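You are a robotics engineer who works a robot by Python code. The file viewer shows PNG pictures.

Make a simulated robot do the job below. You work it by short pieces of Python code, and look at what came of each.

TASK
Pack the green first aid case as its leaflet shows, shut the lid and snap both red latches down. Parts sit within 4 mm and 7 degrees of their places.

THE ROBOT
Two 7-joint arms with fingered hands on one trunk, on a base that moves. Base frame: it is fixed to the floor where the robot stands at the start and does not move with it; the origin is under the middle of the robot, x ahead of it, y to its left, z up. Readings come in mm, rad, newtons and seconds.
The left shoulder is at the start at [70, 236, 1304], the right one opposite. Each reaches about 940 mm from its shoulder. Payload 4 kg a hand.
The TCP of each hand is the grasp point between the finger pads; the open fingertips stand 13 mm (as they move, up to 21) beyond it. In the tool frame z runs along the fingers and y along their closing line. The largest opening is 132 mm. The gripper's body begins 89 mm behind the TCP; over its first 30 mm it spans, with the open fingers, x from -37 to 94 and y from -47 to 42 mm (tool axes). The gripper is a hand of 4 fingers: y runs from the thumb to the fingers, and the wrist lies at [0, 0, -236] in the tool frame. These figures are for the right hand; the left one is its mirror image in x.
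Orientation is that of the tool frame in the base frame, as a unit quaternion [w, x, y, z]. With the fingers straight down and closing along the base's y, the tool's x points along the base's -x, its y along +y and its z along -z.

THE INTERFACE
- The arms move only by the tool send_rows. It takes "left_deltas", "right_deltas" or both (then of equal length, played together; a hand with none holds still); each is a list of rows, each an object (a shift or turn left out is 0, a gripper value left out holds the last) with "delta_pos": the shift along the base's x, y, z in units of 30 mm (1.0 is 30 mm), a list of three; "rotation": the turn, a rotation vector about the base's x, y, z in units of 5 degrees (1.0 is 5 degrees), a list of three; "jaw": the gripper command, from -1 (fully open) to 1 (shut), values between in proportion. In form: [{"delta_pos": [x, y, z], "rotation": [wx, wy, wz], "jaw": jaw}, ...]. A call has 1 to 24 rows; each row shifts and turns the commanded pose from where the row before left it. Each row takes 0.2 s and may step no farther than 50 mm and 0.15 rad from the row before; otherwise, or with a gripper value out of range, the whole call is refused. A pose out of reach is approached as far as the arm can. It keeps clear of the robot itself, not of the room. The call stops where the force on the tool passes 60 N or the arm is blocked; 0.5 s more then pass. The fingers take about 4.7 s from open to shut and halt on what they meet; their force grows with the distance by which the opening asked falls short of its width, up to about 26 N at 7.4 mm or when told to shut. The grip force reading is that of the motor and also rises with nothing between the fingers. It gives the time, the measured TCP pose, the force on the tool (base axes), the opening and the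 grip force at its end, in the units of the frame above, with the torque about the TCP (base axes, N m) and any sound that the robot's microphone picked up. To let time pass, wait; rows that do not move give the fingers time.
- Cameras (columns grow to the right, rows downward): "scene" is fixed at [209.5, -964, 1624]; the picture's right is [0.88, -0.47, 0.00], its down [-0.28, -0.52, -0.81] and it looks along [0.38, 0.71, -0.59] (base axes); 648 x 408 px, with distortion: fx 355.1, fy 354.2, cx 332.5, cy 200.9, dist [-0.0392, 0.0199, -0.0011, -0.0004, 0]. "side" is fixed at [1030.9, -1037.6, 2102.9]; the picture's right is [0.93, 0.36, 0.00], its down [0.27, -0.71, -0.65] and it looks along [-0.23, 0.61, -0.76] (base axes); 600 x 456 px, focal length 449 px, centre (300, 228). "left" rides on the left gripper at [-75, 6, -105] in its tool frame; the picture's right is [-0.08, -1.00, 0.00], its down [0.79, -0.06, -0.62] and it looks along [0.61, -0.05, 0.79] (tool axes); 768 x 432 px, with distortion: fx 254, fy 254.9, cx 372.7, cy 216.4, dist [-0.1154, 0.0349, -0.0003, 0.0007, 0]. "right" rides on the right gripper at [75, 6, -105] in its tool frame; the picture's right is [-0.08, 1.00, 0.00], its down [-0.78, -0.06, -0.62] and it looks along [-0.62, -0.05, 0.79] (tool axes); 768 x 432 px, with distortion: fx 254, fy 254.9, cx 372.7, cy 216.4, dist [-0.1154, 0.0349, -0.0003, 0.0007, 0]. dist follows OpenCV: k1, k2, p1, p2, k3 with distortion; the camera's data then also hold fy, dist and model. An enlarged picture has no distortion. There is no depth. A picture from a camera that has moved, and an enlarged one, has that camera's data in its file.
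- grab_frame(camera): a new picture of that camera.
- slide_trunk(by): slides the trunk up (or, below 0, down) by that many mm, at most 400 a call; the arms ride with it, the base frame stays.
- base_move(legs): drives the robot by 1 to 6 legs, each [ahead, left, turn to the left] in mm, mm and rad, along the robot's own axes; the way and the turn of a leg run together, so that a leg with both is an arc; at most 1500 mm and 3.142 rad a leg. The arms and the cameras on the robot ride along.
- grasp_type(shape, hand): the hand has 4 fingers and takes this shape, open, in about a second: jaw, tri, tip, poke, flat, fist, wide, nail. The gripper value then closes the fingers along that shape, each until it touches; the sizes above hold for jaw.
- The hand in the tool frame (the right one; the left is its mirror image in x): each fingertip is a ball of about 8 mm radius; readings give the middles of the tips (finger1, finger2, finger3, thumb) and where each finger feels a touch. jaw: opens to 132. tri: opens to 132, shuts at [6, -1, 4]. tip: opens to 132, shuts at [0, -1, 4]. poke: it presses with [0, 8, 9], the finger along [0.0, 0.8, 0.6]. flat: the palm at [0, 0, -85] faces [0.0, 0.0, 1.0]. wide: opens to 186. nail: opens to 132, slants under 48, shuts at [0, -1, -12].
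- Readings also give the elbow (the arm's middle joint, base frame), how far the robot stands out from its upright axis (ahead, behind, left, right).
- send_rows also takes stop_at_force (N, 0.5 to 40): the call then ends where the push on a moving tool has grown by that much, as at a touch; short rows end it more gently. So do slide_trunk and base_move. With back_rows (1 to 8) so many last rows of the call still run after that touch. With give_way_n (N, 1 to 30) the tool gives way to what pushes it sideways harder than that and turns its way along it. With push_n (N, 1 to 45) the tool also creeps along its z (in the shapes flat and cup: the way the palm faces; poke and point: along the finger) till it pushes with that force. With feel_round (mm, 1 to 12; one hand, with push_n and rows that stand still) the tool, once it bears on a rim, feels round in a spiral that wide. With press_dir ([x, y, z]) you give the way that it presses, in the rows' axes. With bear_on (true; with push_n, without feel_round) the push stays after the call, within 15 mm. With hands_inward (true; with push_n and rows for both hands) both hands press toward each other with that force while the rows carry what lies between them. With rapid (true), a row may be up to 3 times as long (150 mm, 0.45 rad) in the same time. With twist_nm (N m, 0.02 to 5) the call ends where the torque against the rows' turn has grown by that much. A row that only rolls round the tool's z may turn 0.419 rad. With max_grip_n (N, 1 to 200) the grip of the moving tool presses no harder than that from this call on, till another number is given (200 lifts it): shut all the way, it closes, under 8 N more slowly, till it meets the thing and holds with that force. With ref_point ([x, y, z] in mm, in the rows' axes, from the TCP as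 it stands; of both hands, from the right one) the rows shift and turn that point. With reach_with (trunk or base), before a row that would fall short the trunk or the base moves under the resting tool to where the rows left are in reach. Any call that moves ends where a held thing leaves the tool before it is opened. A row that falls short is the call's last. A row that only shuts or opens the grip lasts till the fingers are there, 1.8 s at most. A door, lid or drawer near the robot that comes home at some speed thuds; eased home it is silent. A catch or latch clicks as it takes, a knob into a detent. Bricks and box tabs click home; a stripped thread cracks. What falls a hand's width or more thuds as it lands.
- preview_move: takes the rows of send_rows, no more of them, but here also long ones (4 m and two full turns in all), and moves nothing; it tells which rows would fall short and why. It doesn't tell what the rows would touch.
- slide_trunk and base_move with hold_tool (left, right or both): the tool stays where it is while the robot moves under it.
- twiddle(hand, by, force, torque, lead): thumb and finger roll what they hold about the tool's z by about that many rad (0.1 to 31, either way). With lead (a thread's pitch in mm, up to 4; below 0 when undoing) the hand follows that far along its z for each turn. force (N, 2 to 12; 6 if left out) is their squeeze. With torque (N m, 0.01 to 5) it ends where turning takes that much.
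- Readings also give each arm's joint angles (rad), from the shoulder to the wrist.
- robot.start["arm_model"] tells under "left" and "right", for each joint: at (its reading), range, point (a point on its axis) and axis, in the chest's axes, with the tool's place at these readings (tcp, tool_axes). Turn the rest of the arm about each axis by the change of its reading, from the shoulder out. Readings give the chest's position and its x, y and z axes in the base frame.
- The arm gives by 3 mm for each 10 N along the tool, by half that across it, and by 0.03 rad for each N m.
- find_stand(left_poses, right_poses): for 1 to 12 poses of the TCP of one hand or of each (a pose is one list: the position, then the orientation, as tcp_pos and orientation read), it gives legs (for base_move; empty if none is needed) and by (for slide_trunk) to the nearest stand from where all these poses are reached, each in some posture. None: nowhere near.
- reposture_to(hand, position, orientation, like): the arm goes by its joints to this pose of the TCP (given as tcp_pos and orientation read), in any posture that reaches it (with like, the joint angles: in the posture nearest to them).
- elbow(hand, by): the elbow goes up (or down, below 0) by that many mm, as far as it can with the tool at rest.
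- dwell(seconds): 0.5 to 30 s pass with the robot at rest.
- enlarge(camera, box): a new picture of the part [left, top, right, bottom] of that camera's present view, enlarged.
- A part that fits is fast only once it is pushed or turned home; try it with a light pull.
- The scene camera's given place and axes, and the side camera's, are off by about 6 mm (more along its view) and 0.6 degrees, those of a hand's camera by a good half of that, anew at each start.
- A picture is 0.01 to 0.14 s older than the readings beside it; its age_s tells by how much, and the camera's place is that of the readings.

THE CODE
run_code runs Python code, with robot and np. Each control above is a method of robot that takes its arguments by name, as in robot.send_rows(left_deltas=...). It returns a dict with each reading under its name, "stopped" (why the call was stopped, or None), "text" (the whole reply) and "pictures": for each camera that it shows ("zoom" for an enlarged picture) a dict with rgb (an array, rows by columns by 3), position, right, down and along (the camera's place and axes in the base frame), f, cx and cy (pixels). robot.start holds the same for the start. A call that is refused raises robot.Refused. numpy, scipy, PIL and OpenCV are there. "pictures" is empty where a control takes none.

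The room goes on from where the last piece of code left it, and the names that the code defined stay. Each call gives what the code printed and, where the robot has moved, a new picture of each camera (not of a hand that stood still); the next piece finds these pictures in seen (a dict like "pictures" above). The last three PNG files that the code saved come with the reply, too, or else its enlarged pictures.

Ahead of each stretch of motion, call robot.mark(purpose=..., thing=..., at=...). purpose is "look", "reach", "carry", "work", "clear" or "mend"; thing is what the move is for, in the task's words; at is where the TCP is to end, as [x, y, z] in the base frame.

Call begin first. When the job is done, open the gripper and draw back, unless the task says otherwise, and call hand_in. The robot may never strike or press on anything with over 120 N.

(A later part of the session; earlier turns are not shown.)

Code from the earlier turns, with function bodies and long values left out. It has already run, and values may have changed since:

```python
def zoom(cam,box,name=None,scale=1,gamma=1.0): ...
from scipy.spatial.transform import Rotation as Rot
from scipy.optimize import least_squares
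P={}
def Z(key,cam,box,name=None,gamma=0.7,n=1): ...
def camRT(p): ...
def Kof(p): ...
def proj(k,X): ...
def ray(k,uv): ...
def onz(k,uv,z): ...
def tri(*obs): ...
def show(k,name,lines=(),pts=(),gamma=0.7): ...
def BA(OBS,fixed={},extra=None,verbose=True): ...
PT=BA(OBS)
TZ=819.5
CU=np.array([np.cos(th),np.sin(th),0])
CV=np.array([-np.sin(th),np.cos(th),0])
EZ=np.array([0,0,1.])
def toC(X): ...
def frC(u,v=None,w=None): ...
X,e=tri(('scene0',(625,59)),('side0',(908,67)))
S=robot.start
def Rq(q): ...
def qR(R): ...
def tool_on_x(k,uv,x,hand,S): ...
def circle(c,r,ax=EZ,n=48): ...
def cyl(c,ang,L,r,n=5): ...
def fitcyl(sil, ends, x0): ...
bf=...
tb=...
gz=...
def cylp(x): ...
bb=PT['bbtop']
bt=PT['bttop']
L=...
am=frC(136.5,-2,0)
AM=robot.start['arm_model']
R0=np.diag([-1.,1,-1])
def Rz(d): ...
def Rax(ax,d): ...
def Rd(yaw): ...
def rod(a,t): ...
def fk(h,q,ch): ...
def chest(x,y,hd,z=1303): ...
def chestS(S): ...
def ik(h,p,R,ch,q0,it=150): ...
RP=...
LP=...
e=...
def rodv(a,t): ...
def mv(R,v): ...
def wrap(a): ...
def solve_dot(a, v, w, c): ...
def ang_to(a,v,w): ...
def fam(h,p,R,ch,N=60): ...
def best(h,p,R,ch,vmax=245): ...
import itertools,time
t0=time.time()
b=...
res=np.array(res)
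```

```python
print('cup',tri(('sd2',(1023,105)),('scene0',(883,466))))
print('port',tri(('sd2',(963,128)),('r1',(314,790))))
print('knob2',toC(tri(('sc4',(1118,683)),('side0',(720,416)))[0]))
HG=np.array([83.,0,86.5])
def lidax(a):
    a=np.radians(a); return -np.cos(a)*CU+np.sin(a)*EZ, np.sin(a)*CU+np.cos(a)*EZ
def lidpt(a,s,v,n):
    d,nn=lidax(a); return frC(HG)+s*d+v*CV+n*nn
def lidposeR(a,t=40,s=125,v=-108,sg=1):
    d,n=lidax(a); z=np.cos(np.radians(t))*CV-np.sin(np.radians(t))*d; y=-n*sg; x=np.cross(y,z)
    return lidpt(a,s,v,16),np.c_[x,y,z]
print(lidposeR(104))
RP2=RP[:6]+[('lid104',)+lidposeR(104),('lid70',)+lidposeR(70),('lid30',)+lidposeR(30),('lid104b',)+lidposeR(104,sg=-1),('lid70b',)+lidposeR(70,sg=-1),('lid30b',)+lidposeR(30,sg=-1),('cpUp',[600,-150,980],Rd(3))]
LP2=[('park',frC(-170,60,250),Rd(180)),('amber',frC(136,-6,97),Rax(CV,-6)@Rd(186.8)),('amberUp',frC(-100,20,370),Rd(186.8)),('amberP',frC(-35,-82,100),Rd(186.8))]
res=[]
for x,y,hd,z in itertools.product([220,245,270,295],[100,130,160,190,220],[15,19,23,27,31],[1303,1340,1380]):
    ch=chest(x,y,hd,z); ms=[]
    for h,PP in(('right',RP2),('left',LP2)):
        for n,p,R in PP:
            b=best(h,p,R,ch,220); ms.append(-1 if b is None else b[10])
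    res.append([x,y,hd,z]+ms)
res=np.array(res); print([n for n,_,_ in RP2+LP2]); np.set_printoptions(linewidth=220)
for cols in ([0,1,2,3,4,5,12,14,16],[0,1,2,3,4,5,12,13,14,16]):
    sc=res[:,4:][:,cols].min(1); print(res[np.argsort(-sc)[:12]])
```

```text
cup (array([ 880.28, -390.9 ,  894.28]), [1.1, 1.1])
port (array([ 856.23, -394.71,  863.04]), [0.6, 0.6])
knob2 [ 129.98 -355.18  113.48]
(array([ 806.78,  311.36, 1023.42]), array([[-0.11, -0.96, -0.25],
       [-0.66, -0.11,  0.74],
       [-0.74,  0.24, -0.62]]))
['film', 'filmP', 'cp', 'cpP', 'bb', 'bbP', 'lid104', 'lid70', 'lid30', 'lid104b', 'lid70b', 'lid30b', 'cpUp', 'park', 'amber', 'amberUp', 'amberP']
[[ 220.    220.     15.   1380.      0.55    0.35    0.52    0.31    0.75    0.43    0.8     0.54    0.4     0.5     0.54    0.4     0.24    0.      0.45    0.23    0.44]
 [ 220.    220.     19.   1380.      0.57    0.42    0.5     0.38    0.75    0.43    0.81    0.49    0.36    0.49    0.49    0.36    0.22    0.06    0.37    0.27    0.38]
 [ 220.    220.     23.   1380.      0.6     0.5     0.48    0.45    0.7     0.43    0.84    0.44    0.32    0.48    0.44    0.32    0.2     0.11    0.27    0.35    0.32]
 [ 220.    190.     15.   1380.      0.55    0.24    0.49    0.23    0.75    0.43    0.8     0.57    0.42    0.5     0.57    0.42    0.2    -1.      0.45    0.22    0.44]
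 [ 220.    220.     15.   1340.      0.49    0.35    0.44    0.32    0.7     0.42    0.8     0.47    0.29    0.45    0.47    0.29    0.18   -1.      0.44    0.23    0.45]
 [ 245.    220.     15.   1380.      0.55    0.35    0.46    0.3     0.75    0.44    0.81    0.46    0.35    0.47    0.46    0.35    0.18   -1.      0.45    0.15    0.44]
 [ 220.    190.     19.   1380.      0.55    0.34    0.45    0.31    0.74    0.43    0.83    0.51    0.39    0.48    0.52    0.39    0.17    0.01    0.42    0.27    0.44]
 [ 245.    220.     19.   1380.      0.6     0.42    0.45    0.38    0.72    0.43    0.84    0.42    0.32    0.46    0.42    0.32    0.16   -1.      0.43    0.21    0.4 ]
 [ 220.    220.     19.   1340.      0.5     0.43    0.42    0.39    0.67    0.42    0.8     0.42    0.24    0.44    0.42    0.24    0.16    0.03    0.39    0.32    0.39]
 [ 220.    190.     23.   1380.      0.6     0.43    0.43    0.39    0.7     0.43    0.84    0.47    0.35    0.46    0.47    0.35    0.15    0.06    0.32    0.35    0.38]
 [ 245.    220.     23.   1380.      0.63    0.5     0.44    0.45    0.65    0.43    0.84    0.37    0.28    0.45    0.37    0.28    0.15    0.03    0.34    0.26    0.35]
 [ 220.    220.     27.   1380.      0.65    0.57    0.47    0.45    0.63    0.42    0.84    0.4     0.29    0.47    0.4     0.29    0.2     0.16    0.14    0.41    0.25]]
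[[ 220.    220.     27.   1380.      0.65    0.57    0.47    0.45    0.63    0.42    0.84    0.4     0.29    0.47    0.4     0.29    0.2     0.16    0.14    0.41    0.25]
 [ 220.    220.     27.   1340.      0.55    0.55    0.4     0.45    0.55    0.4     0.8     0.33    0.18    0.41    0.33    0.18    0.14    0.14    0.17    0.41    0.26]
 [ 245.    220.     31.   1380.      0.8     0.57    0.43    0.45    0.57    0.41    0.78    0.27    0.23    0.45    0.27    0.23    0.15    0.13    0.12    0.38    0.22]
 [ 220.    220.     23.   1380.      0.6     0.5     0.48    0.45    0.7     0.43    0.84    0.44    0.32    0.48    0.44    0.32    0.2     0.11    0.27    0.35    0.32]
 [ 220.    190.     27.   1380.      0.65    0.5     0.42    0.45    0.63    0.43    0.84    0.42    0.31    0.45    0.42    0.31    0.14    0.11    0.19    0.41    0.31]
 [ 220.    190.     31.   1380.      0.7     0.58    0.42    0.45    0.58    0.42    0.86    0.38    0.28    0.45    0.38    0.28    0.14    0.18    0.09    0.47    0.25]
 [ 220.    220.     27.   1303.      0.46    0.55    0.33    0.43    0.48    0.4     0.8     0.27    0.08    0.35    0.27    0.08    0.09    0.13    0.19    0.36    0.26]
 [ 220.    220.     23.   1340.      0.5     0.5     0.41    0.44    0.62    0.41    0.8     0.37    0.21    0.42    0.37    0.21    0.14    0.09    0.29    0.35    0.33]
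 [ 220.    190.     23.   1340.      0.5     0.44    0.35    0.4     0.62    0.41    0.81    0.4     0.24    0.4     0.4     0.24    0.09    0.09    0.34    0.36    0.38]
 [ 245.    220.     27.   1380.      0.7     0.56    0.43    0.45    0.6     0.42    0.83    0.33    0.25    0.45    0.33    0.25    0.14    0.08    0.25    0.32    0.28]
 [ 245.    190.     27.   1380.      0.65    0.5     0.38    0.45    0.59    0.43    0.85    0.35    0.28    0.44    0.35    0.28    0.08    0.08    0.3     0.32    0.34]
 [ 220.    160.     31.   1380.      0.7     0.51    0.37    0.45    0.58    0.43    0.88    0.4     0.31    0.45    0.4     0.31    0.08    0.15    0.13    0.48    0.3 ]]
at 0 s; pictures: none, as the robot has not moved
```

```python
chA=chest(220,170,22,1380)
for c,yaw,tilt in [((-100,180,230),140,0),((-20,185,230),110,0),((-20,185,300),110,0),((-60,185,260),125,15),((-100,170,260),140,25),((-140,120,280),160,30)]:
    R=Rax(CV,-tilt)@Rd(yaw)
    F=fam('left',frC(c),R,chA,200); F=F[(F[:,2]<0)]
    e=toC(F[:,7:10]); o=np.argsort(e[:,1]); print(c,yaw,tilt)
    print(np.c_[F[:,:7],e,F[:,10]][o][np.linspace(0,len(o)-1,7).astype(int)])
F=fam('left',S['left_tcp_pos'],Rq(S['left_orientation']),chestS(S),200); print(F[np.argsort(F[:,9])][::4])
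```

```text
(-100, 180, 230) 140 0
[[   2.23    0.63   -2.56    2.1    -0.85    0.2     0.19 -281.74  313.7   718.94    0.  ]
 [   2.17    0.69   -2.46    2.09   -0.95    0.17    0.16 -286.93  329.15  698.66    0.11]
 [   2.09    0.75   -2.34    2.08   -1.05    0.14    0.14 -291.61  342.62  676.53    0.23]
 [   2.      0.81   -2.21    2.07   -1.16    0.11    0.11 -295.72  353.88  652.74    0.31]
 [   1.89    0.85   -2.06    2.06   -1.26    0.08    0.09 -299.18  362.72  627.53    0.21]
 [   1.77    0.88   -1.9     2.05   -1.36    0.04    0.07 -301.93  368.94  601.19    0.1 ]
 [   1.64    0.9    -1.72    2.04   -1.47   -0.      0.05 -303.89  372.37  574.05    0.  ]]
(-20, 185, 230) 110 0
[[   2.15    0.47   -2.56    1.81   -0.79    0.35   -0.38 -236.5   275.24  714.58    0.  ]
 [   2.1     0.52   -2.46    1.8    -0.89    0.32   -0.43 -240.18  290.14  698.13    0.1 ]
 [   2.03    0.58   -2.34    1.78   -1.01    0.27   -0.48 -244.04  305.47  676.9     0.23]
 [   1.95    0.64   -2.2     1.77   -1.13    0.22   -0.52 -247.48  318.6   653.15    0.34]
 [   1.86    0.68   -2.06    1.75   -1.23    0.17   -0.56 -250.09  327.94  630.44    0.24]
 [   1.75    0.71   -1.89    1.73   -1.35    0.1    -0.6  -252.5   335.72  602.55    0.12]
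 [   1.63    0.73   -1.71    1.71   -1.47    0.03   -0.63 -254.15  339.93  573.03    0.  ]]
(-20, 185, 300) 110 0
[[   2.31    0.47   -2.55    1.84   -0.85    0.48   -0.39 -263.75  269.13  756.02    0.01]
 [   2.26    0.53   -2.46    1.83   -0.95    0.45   -0.43 -264.57  283.84  740.33    0.11]
 [   2.2     0.58   -2.36    1.82   -1.05    0.41   -0.47 -264.89  297.42  722.79    0.21]
 [   2.13    0.62   -2.24    1.8    -1.16    0.37   -0.5  -264.69  309.62  703.42    0.31]
 [   2.05    0.66   -2.12    1.78   -1.26    0.32   -0.54 -263.94  320.17  682.29    0.21]
 [   1.96    0.69   -1.98    1.77   -1.36    0.27   -0.57 -262.6   328.77  659.51    0.1 ]
 [   1.86    0.72   -1.83    1.75   -1.47    0.21   -0.6  -260.62  335.08  635.3     0.  ]]
(-60, 185, 260) 125 15
[[   2.31    0.74   -2.56    2.18   -0.79   -0.02   -0.09 -319.32  336.49  721.52    0.01]
 [   2.23    0.81   -2.44    2.18   -0.89   -0.04   -0.12 -324.5   351.59  698.38    0.13]
 [   2.12    0.88   -2.28    2.17   -1.01   -0.07   -0.15 -329.32  365.91  669.83    0.29]
 [   1.99    0.94   -2.1     2.16   -1.13   -0.1    -0.17 -332.89  376.81  639.45    0.34]
 [   1.85    0.98   -1.91    2.15   -1.23   -0.13   -0.2  -334.91  383.36  611.76    0.24]
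 [   1.48    1.     -1.45    2.13   -1.47   -0.21   -0.24 -335.35  387.25  546.68    0.  ]
 [   1.58    1.     -1.57    2.14   -1.41   -0.19   -0.23 -335.8   387.75  563.      0.06]]
(-100, 170, 260) 140 25
[[   2.32    0.94   -2.56    2.43   -0.8    -0.34    0.17 -366.92  372.2   691.79    0.01]
 [   2.22    1.01   -2.42    2.43   -0.91   -0.35    0.16 -373.8   384.3   665.34    0.08]
 [   2.07    1.08   -2.22    2.43   -1.02   -0.36    0.14 -380.2   394.79  633.58    0.09]
 [   1.19    1.13   -1.17    2.41   -1.47   -0.42    0.1  -388.88  400.8   508.67    0.  ]
 [   1.31    1.15   -1.31    2.41   -1.41   -0.41    0.11 -389.18  403.04  525.23    0.06]
 [   1.69    1.16   -1.76    2.42   -1.23   -0.39    0.12 -387.36  404.18  575.56    0.09]
 [   1.56    1.16   -1.61    2.42   -1.29   -0.39    0.12 -388.42  404.74  558.74    0.1 ]]
(-140, 120, 280) 160 30
Traceback (most recent call last):
  File "code15", line 7, in <module>
    print(np.c_[F[:,:7],e,F[:,10]][o][np.linspace(0,len(o)-1,7).astype(int)])
          ~~~~~~~~~~~~~~~~~~~~~~~~~~~^^^^^^^^^^^^^^^^^^^^^^^^^^^^^^^^^^^^^^^
IndexError: index 0 is out of bounds for axis 0 with size 0
at 0 s; pictures: none, as the robot has not moved
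```

```python
RP3=RP[:8]+[('filmUp',frC(-3.7,60,150),Rax(CU,12)@Rd(6.8)),('cpUp2',frC(0,4,150),Rd(6.8)),('bbUp',frC(40,-82,215),Rd(6.8)),('lid104',)+lidposeR(104),('lid30',)+lidposeR(30),('cpUp',[640,-130,990],Rd(3)),('mid',[680,50,1000],Rd(6))]
res=[]
for x,y,hd,z in itertools.product([180,210,240,270],[30,55,80,105],[25,29,33,37],[1303,1340,1380]):
    ch=chest(x,y,hd,z); ms=[]
    for h,PP in(('right',RP3),('left',LP2[1:])):
        for n,p,R in PP:
            b=best(h,p,R,ch,230); ms.append(-1 if b is None else b[10])
    ev=toC(ch[0]+ch[1]@np.array([298,466,120]))[1]
    res.append([x,y,hd,z,ev]+ms)
res=np.array(res); print([n for n,_,_ in RP3+LP2[1:]])
sc=res[:,5:][:,[0,1,2,3,4,5,8,9,10,11,12,13,14,15,17]].min(1)
ok=res[sc>0.08]; 
for r in ok[np.argsort(ok[:,4])][:25]: print(r[:5].round().astype(int),r[5:])
F=fam('left',S['left_tcp_pos'],Rq(S['left_orientation']),chestS(S),200); print(F[np.argsort(F[:,9])][::6])
```

```text
['film', 'filmP', 'cp', 'cpP', 'bb', 'bbP', 'tan', 'peg', 'filmUp', 'cpUp2', 'bbUp', 'lid104', 'lid30', 'cpUp', 'mid', 'amber', 'amberUp', 'amberP']
[ 180   55   29 1303  256] [ 0.4   0.09  0.19  0.1   0.42  0.39 -1.    0.14  0.23  0.17  0.35  0.83  0.34  0.08  0.3   0.21  0.34  0.41]
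[ 210   80   29 1380  277] [ 0.6   0.17  0.31  0.18  0.52  0.41 -1.    0.25  0.32  0.25  0.4   0.88  0.44  0.1   0.3   0.24  0.4   0.44]
[ 180   80   29 1340  281] [ 0.5   0.17  0.28  0.2   0.52  0.4  -1.    0.25  0.32  0.26  0.38  0.84  0.39  0.14  0.3   0.17  0.37  0.41]
[ 180   80   29 1303  281] [ 0.4   0.22  0.21  0.23  0.47  0.4  -1.    0.26  0.33  0.26  0.36  0.82  0.3   0.1   0.28  0.18  0.35  0.42]
[ 180   80   29 1380  281] [ 0.6   0.14  0.39  0.18  0.59  0.4  -1.    0.22  0.31  0.25  0.39  0.84  0.49  0.19  0.33  0.15  0.39  0.4 ]
[ 210  105   25 1340  294] [ 0.5   0.2   0.25  0.21  0.5   0.4  -1.    0.25  0.31  0.25  0.4   0.84  0.34  0.09  0.28  0.36  0.39  0.43]
[ 210  105   25 1380  294] [ 0.6   0.15  0.36  0.17  0.57  0.41 -1.    0.24  0.3   0.24  0.4   0.84  0.44  0.15  0.32  0.32  0.4   0.44]
[ 180  105   25 1303  297] [ 0.4   0.21  0.25  0.21  0.53  0.4  -1.    0.24  0.31  0.25  0.38  0.8   0.3   0.14  0.3   0.25  0.35  0.43]
[ 180  105   25 1340  297] [ 0.5   0.16  0.33  0.18  0.58  0.4  -1.    0.23  0.3   0.24  0.39  0.82  0.39  0.18  0.3   0.25  0.38  0.43]
[ 180  105   25 1380  297] [ 0.55  0.12  0.43  0.16  0.65  0.4  -1.    0.2   0.29  0.23  0.4   0.84  0.49  0.22  0.35  0.24  0.39  0.43]
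[ 210  105   29 1380  302] [ 0.6   0.29  0.33  0.29  0.56  0.42 -1.    0.34  0.4   0.33  0.4   0.87  0.4   0.12  0.27  0.22  0.4   0.41]
[ 180  105   29 1303  305] [ 0.4   0.34  0.24  0.31  0.52  0.4  -1.    0.35  0.4   0.34  0.37  0.81  0.26  0.11  0.25  0.15  0.4   0.38]
[ 180  105   29 1340  305] [ 0.5   0.31  0.31  0.3   0.57  0.4  -1.    0.34  0.4   0.34  0.39  0.84  0.36  0.15  0.28  0.15  0.4   0.38]
[ 180  105   29 1380  305] [ 0.6   0.25  0.4   0.26  0.64  0.41 -1.    0.32  0.4   0.33  0.4   0.84  0.45  0.2   0.3   0.13  0.4   0.37]
[ 210  105   33 1380  307] [ 0.65  0.4   0.32  0.38  0.55  0.43 -1.    0.4   0.48  0.4   0.4   0.89  0.37  0.09  0.22  0.12  0.44  0.35]
[[  -1.08    2.33    1.31    2.16   -1.47    0.34   -1.82  305.51  465.71 1420.35    0.  ]
 [   2.11    0.8    -1.9     2.17   -1.42    0.35   -1.81  302.    463.59 1431.01    0.04]
 [  -0.98    2.35    1.18    2.17   -1.38    0.36   -1.8   298.48  461.01 1441.5     0.09]
 [   2.21    0.77   -2.02    2.17   -1.33    0.37   -1.8   294.97  457.97 1451.79    0.13]
 [  -0.89    2.38    1.07    2.18   -1.29    0.39   -1.79  291.48  454.49 1461.88    0.18]
 [   2.29    0.74   -2.13    2.18   -1.25    0.4    -1.78  288.    450.58 1471.73    0.22]
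 [   2.33    0.72   -2.18    2.18   -1.2     0.41   -1.78  284.55  446.25 1481.35    0.27]
 [  -0.77    2.44    0.91    2.19   -1.16    0.42   -1.77  281.14  441.53 1490.7     0.13]
 [   2.4     0.68   -2.28    2.19   -1.11    0.43   -1.76  277.76  436.43 1499.79    0.28]
 [   2.44    0.66   -2.33    2.19   -1.07    0.44   -1.75  274.43  430.96 1508.6     0.24]
 [  -0.68    2.5     0.77    2.2    -1.02    0.45   -1.74  271.16  425.13 1517.12    0.06]
 [  -0.65    2.53    0.73    2.2    -0.98    0.46   -1.73  267.95  418.96 1525.34    0.04]
 [   2.52    0.59   -2.46    2.2    -0.94    0.47   -1.73  264.8   412.48 1533.25    0.11]
 [   2.56    0.56   -2.51    2.21   -0.88    0.48   -1.71  260.71  403.35 1543.29    0.06]]
at 0 s; pictures: none, as the robot has not moved
```

```python
chA=chest(195,100,26,1303)
pl=np.array([400,150,1075.]); Rl=Rd(160)
F=fam('left',pl,Rl,chestS(S),200); F=F[F[:,2]<0]
b=F[np.argmin(np.abs(F[:,2]+2.38))]; print(b, toC(np.r_[chA[0][:2],0]+chA[1]@b[7:10]), toC(np.r_[chA[0][:2],0]+chA[1]@pl))
def rep(r,hs=('left','right')):
    print('t',r['time'],'stopped:',r['stopped'],{k:r[k] for k in r if 'sound' in k or 'heard' in k})
    for h in hs:
        R=Rq(r[h+'_orientation']); print(h,np.array(r[h+'_tcp_pos']),'C',toC(r[h+'_tcp_pos']),'ypr',Rot.from_matrix(R@R0.T).as_euler('ZYX',degrees=True),'F',r[h+'_force'],'M',r[h+'_moment'],'open',r[h+'_opening'],'gf',r[h+'_finger_force'])
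        print('   q',r[h+'_joint angles'],'elbowC',toC(r[h+'_elbow']),'tips',r[h+'_fingertips'],{k:r[k] for k in r if 'touch' in k and h in k})
if toC(np.r_[chA[0][:2],0]+chA[1]@b[7:10])[1]<225:
    robot.mark(purpose='reach',thing='green first aid case',at=pl.tolist())
    S=robot.reposture_to(hand='left',position=pl.tolist(),orientation=qR(Rl),like=b[:7].tolist()); print(S['text']); rep(S)
```

```text
[   2.49    0.45   -2.38    2.3    -0.82    0.41    1.32  284.25  367.   1546.23    0.19] [-355.99  194.63  726.73] [-175.32   27.77  255.5 ]
time: 4.7
left_tcp_pos: [399.9, 150.5, 1074.6]
left_orientation: [0.0, 0.985, -0.173, -0.001]
left_force: [-0.1, -0.2, -0.2]
left_moment: [0.0, -0.03, -0.02]
left_opening: 132.1
left_finger_force: 0.1
left_shape: jaw
left_fingertips: [[-22.2, 74.5, 5.4], [-0.3, 74.0, 5.5], [23.2, 74.7, 5.8], [0.6, -75.7, 3.9]]
left_joint angles: [2.47, 0.478, -2.34, 2.313, -0.862, 0.401, 1.323]
left_elbow: [285.0, 374.6, 1541.9]
right_tcp_pos: [450.1, -179.8, 1151.5]
right_orientation: [-0.001, 0.0, 1.0, 0.001]
right_force: [-0.5, -0.7, -0.6]
right_moment: [-0.03, 0.0, -0.02]
right_opening: 132.0
right_finger_force: 0.1
right_shape: jaw
right_fingertips: [[23.5, 75.1, 4.5], [0.4, 73.5, 4.7], [-22.7, 74.0, 5.5], [-0.3, -74.9, 4.1]]
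right_joint angles: [2.218, 0.688, -1.854, 2.07, -1.461, 0.497, 1.339]
right_elbow: [304.6, -433.7, 1472.2]
trunk travel left (down, up): [-783.0, 157.0]
robot x, y, heading: [3.8, 1.9, 0.0]
stands out: [500.0, 288.0, 454.0, 507.0]
chest position: [5.4, -0.5, 1303.4]
chest axes: [[1.0, 0.0, -0.0032], [0.0, 1.0, 0.0002], [0.0032, -0.0002, 1.0]]
t 4.7 stopped: None {}
left [ 399.9  150.5 1074.6] C [-294.3  -219.55  255.1 ] ypr [160.08  -0.11   0.02] F [-0.1, -0.2, -0.2] M [0.0, -0.03, -0.02] open 132.1 gf 0.1
   q [2.47, 0.478, -2.34, 2.313, -0.862, 0.401, 1.323] elbowC [-381.86   16.57  722.4 ] tips [[-22.2, 74.5, 5.4], [-0.3, 74.0, 5.5], [23.2, 74.7, 5.8], [0.6, -75.7, 3.9]] {}
right [ 450.1 -179.8 1151.5] C [-283.56 -553.47  332.  ] ypr [0.   0.11 0.11] F [-0.5, -0.7, -0.6] M [-0.03, 0.0, -0.02] open 132.0 gf 0.1
   q [2.218, 0.688, -1.854, 2.07, -1.461, 0.497, 1.339] elbowC [-458.1  -788.36  652.7 ] tips [[23.5, 75.1, 4.5], [0.4, 73.5, 4.7], [-22.7, 74.0, 5.5], [-0.3, -74.9, 4.1]] {}
at 5 s; pictures: scene, left, side
```

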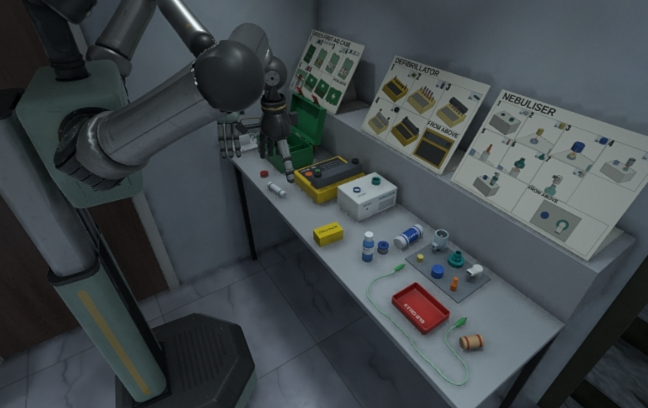

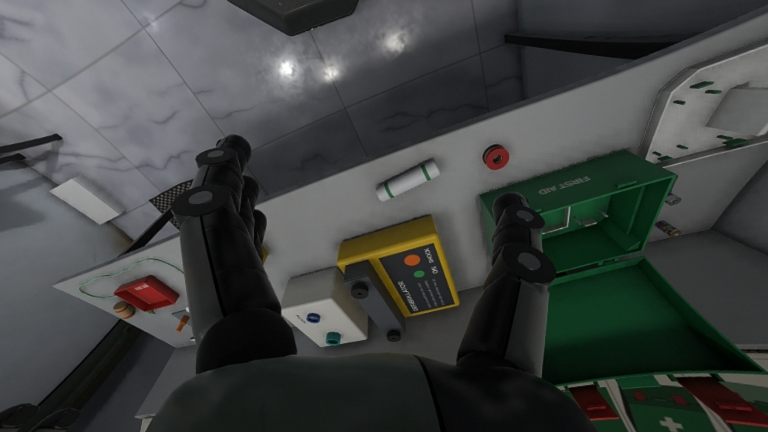

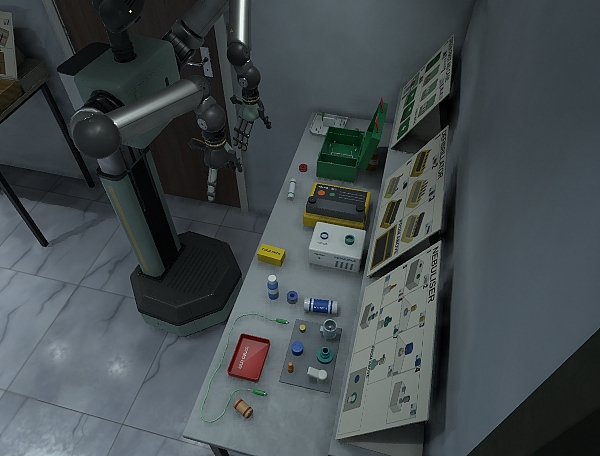

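```python
def keep(key,cam,pic=None):
    p=dict(pic if pic is not None else robot.grab_frame(camera=cam)['pictures'][cam]); p['cam']=cam; p['s']=2; P[key]=p; return p
keep('left1','left')
Z('l3','left',[460,130,700,290],'a.png')
Z('sd8','side',[305,105,355,143],'b.png',n=6)
Z('l4','left',[630,45,768,175],'c.png')
Z('l5','left',[330,140,520,310])
Z('sc6','scene',[218,112,280,158],n=4)
Z('leaf1','scene',[304,35,364,80],n=8);
```

```text
at 5 s; pictures: a.png, b.png, c.png
```

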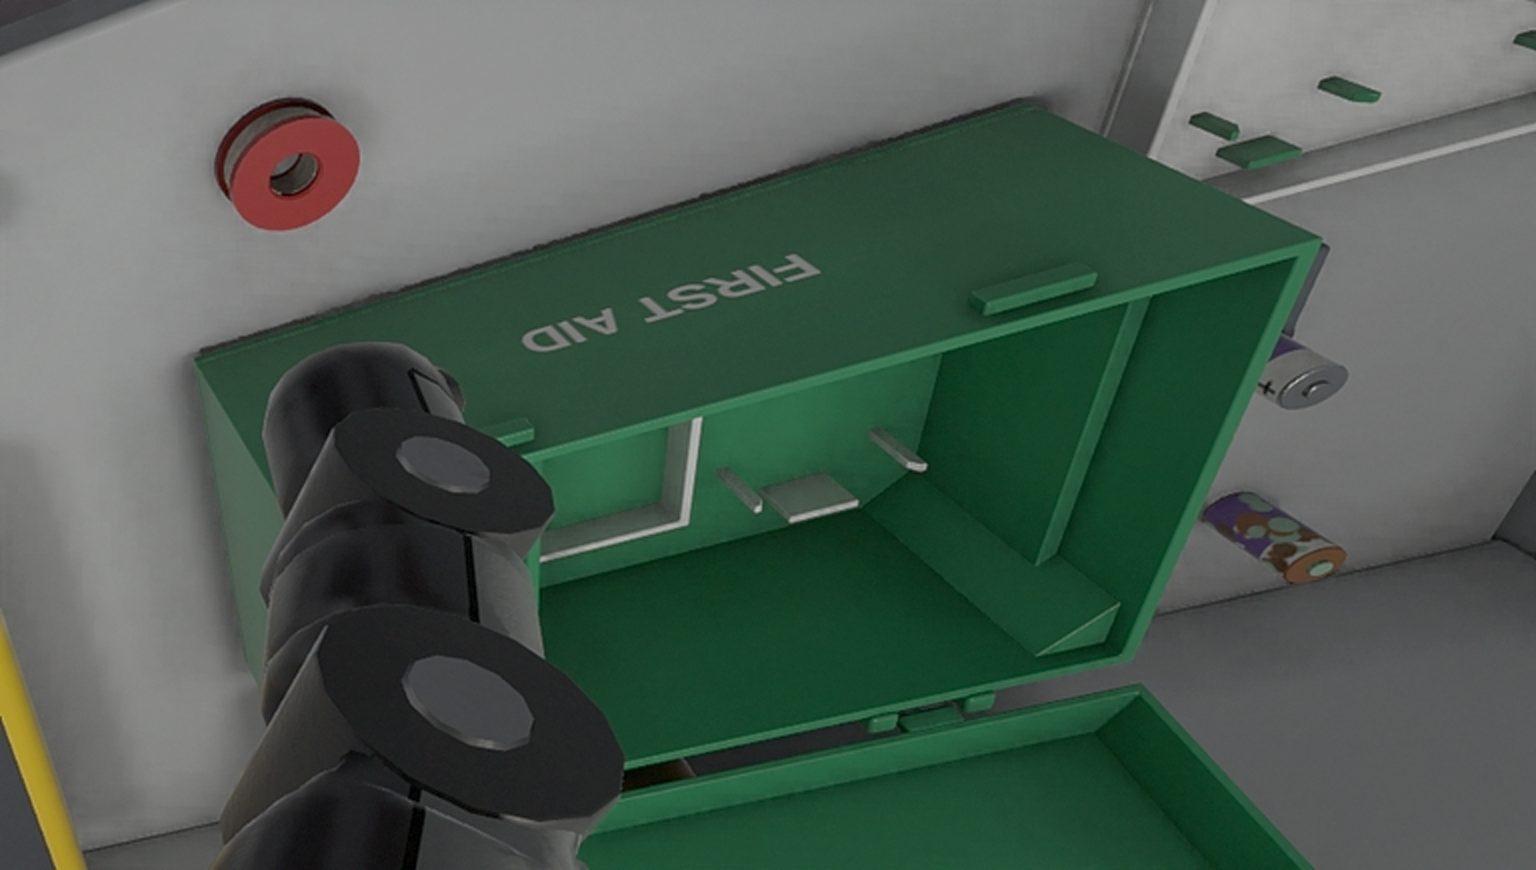

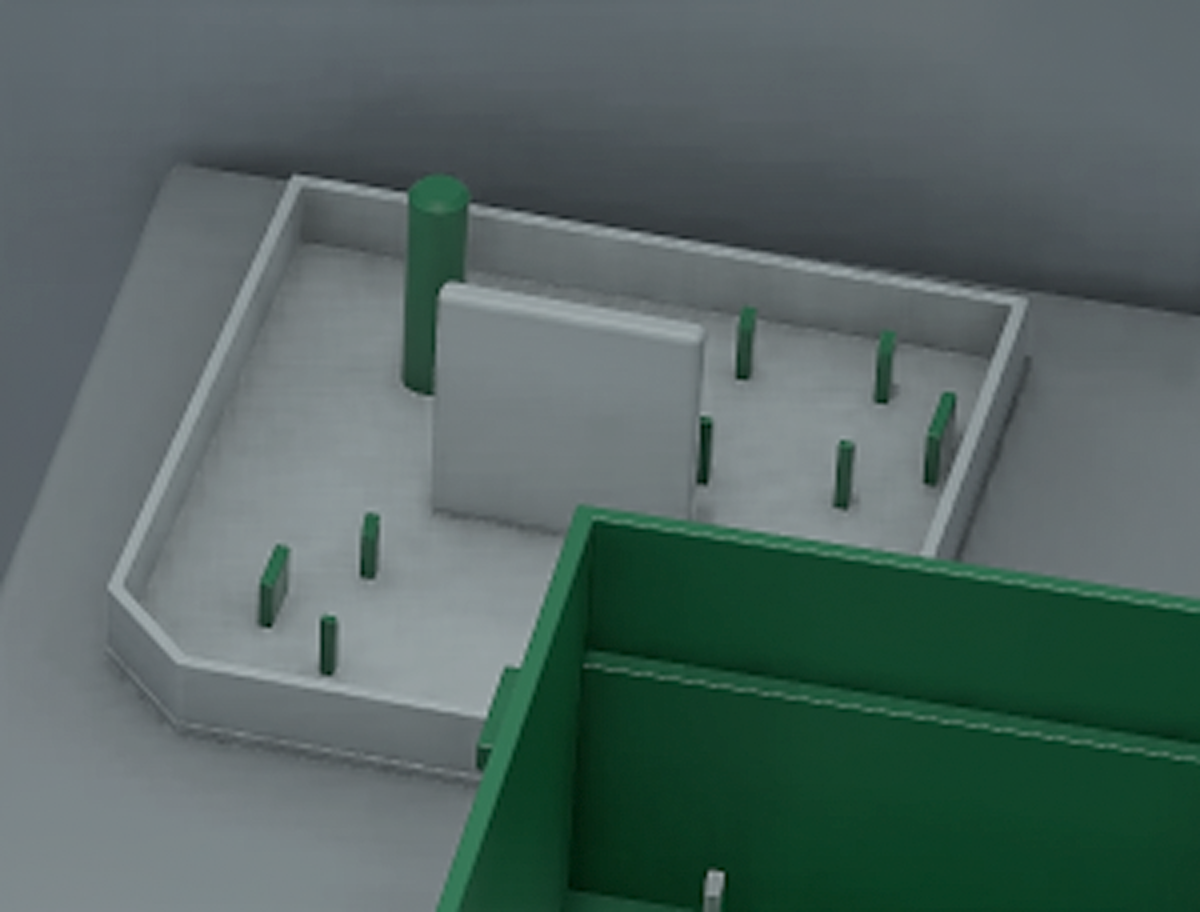

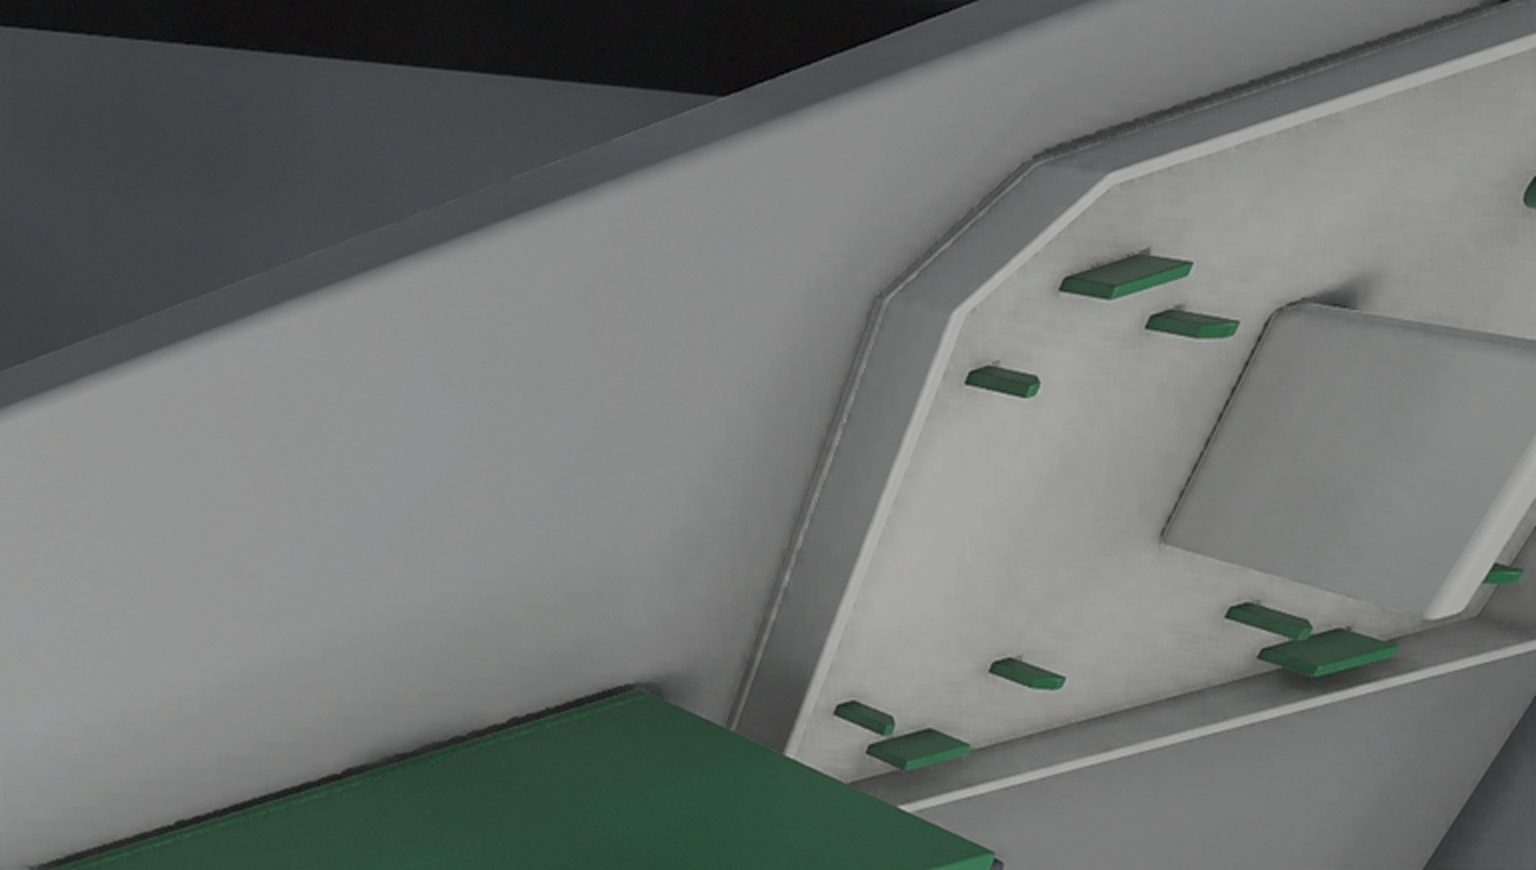

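```python
def leg_to(S,x,y,hd):
    x0,y0,h0=S['robot x, y, heading']; d=np.radians(hd)-h0
    v=Rz(-np.degrees(h0+d/2))@np.array([x-x0,y-y0,0]); k=np.sinc(d/2/np.pi)
    return [float(v[0]/k),float(v[1]/k),float(d)]
robot.mark(purpose='reach',thing='burn film roll',at=[678,136,1151])
S=robot.base_move(legs=[leg_to(S,198,104,26)]); rep(S); print(S['robot x, y, heading'],S['chest position'],S['chest axes'])
```

```text
t 7.2 stopped: None {}
left [ 489.3  407.3 1073.8] C [-175.12   24.85  254.3 ] ypr [-174.96    0.11    0.01] F [-0.4, -0.2, -0.6] M [0.0, -0.01, -0.01] open 132.1 gf 0.0
   q [2.47, 0.476, -2.339, 2.313, -0.862, 0.403, 1.323] elbowC [-353.21  201.08  719.6 ] tips [[-22.2, 74.5, 5.4], [-0.3, 74.0, 5.5], [23.2, 74.7, 5.8], [0.6, -75.7, 3.9]] {}
right [ 675.6  129.  1150.5] C [ -23.08 -273.55  331.  ] ypr [24.96  0.    0.  ] F [-0.3, -0.1, 0.1] M [-0.03, 0.0, -0.02] open 132.0 gf 0.0
   q [2.217, 0.686, -1.854, 2.07, -1.461, 0.497, 1.34] elbowC [ -84.8  -558.04  647.3 ] tips [[23.5, 75.1, 4.5], [0.4, 73.5, 4.7], [-22.7, 74.0, 5.5], [-0.3, -74.9, 4.1]] {}
[192.4, 106.0, 0.432] [193.6, 102.8, 1302.7] [[0.9066, 0.4219, -0.0036], [-0.4219, 0.9066, -0.0001], [0.0033, 0.0016, 1.0]]
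at 7 s; pictures: scene, right, left, side
```

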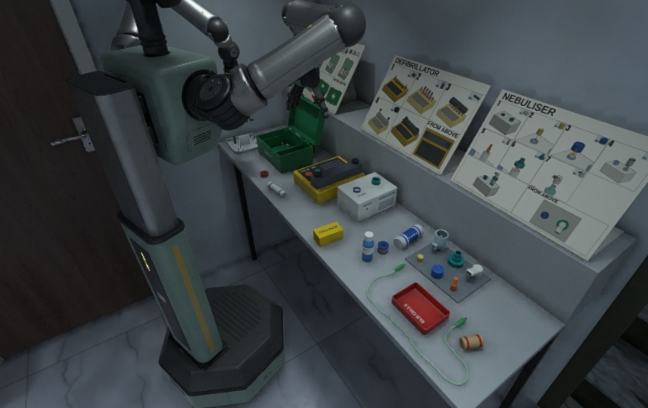

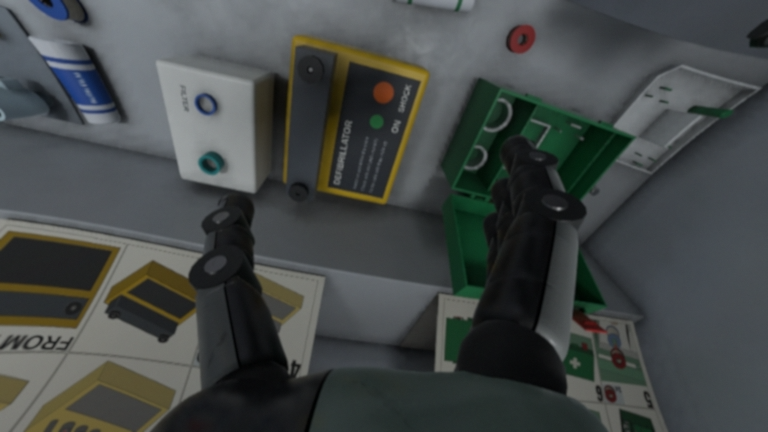

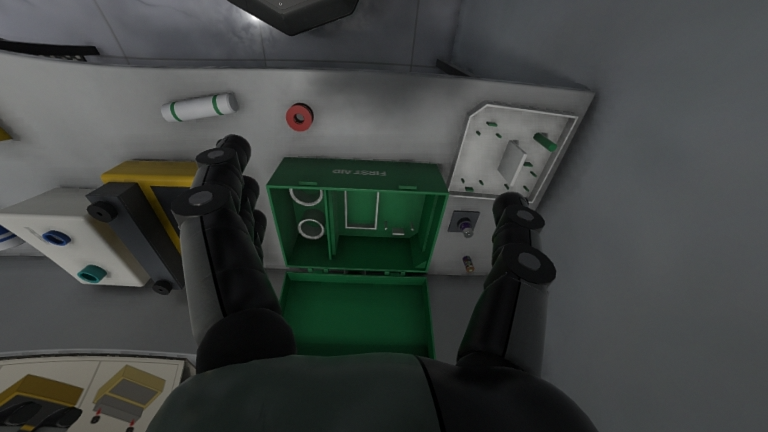

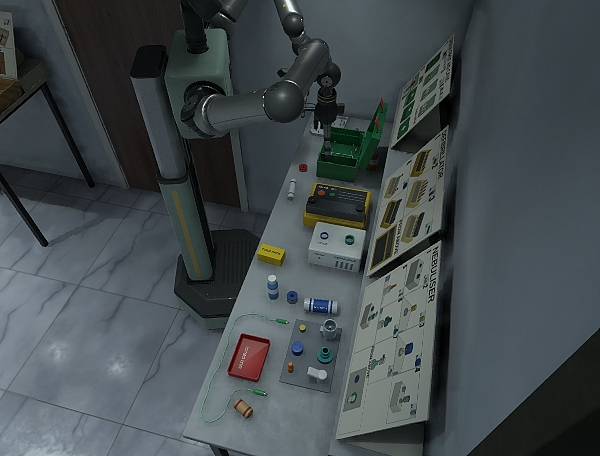

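```python
keep('left2','left',seen['left']); keep('right2','right',seen['right'])
Z('l6','left',[255,150,460,280],'a.png',gamma=0.6,n=3)
Z('l7','left',[270,90,600,215],'b.png',gamma=0.6)
Z('r3','right',[430,15,660,205],'c.png',gamma=0.6)
print([zoom('left',[255,150,460,280])['position'] for i in range(3)],seen['left']['position'])
```

```text
[array([ 415.5,  393.9, 1180. ]), array([ 415.5,  393.9, 1180. ]), array([ 415.5,  393.9, 1180. ])] [ 415.5  393.9 1180. ]
at 7 s; pictures: a.png, b.png, c.png
```

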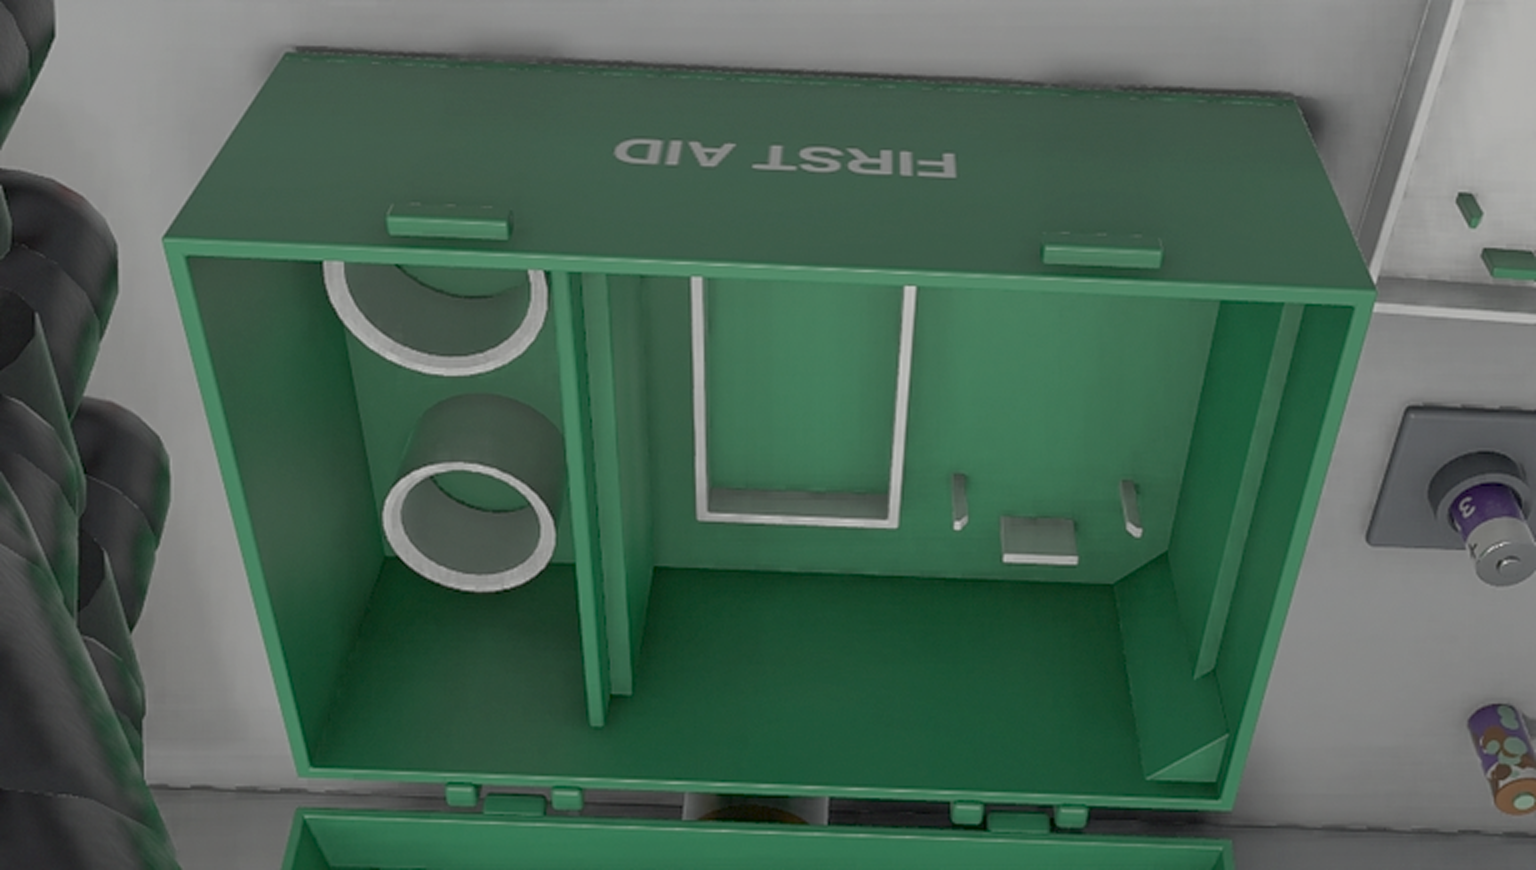

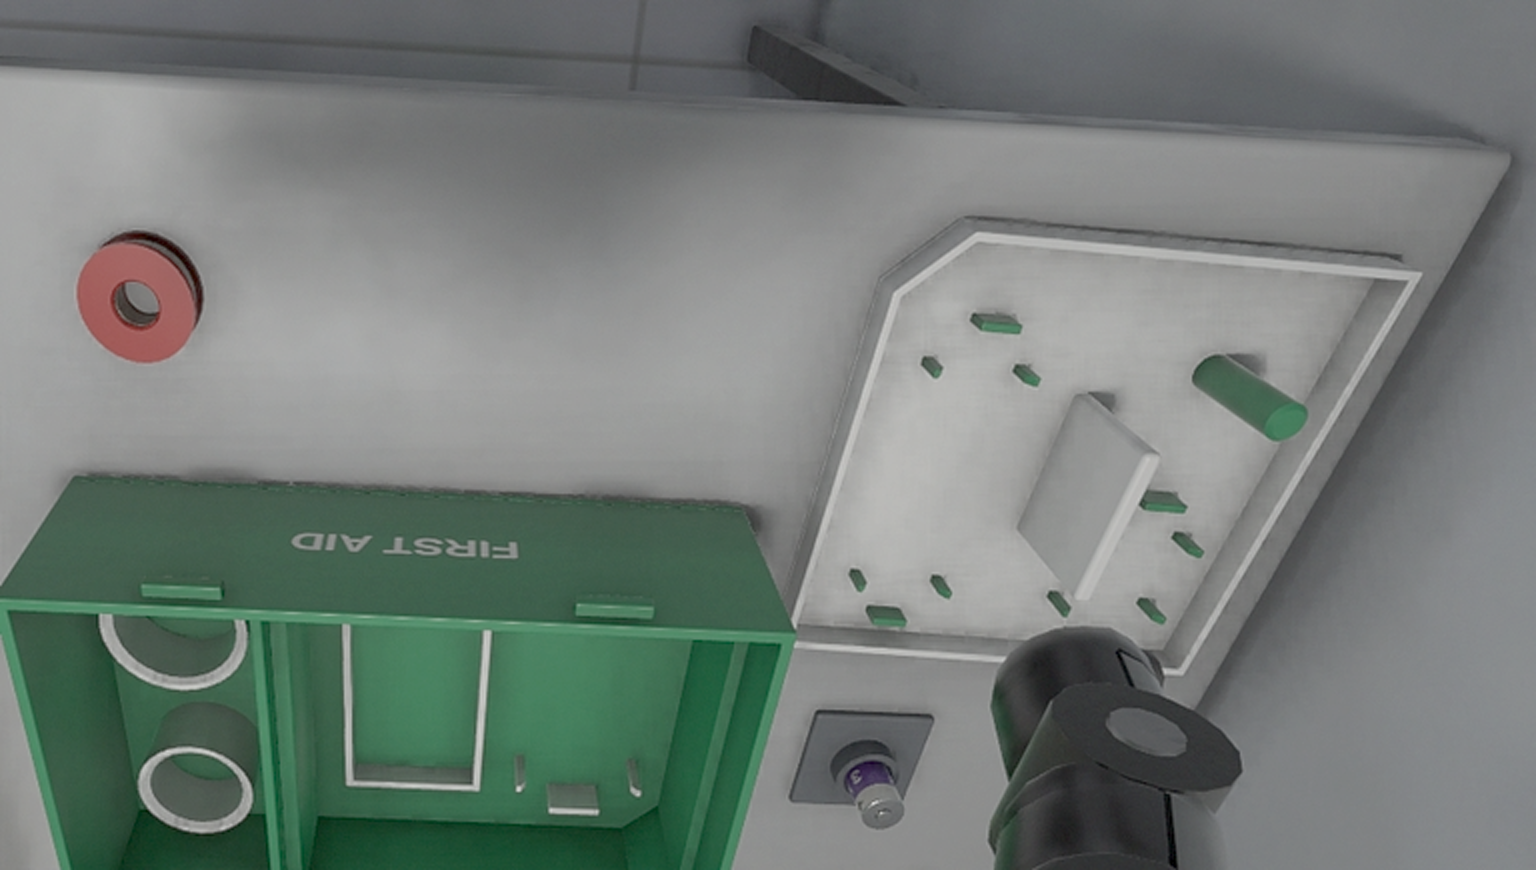

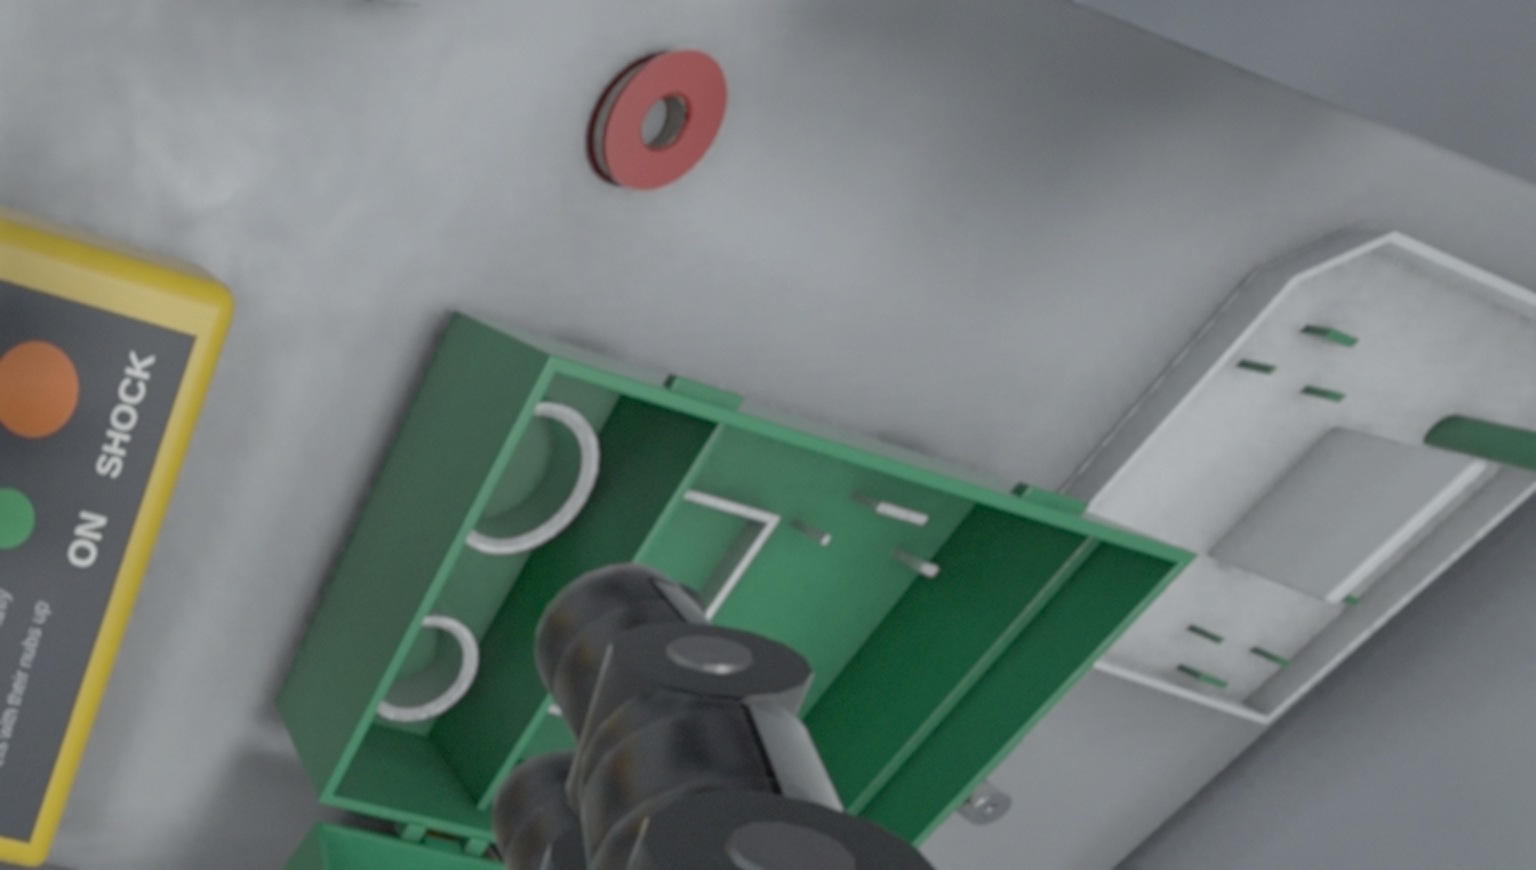

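```python
Z('l8','left',[440,98,590,208],'a.png',gamma=0.7,n=3)
Z('sc7','scene',[218,85,335,180],'b.png',gamma=0.6,n=3)
Z('r4','right',[10,0,300,180],'c.png',gamma=0.7)
```

```text
at 7 s; pictures: a.png, b.png, c.png
```

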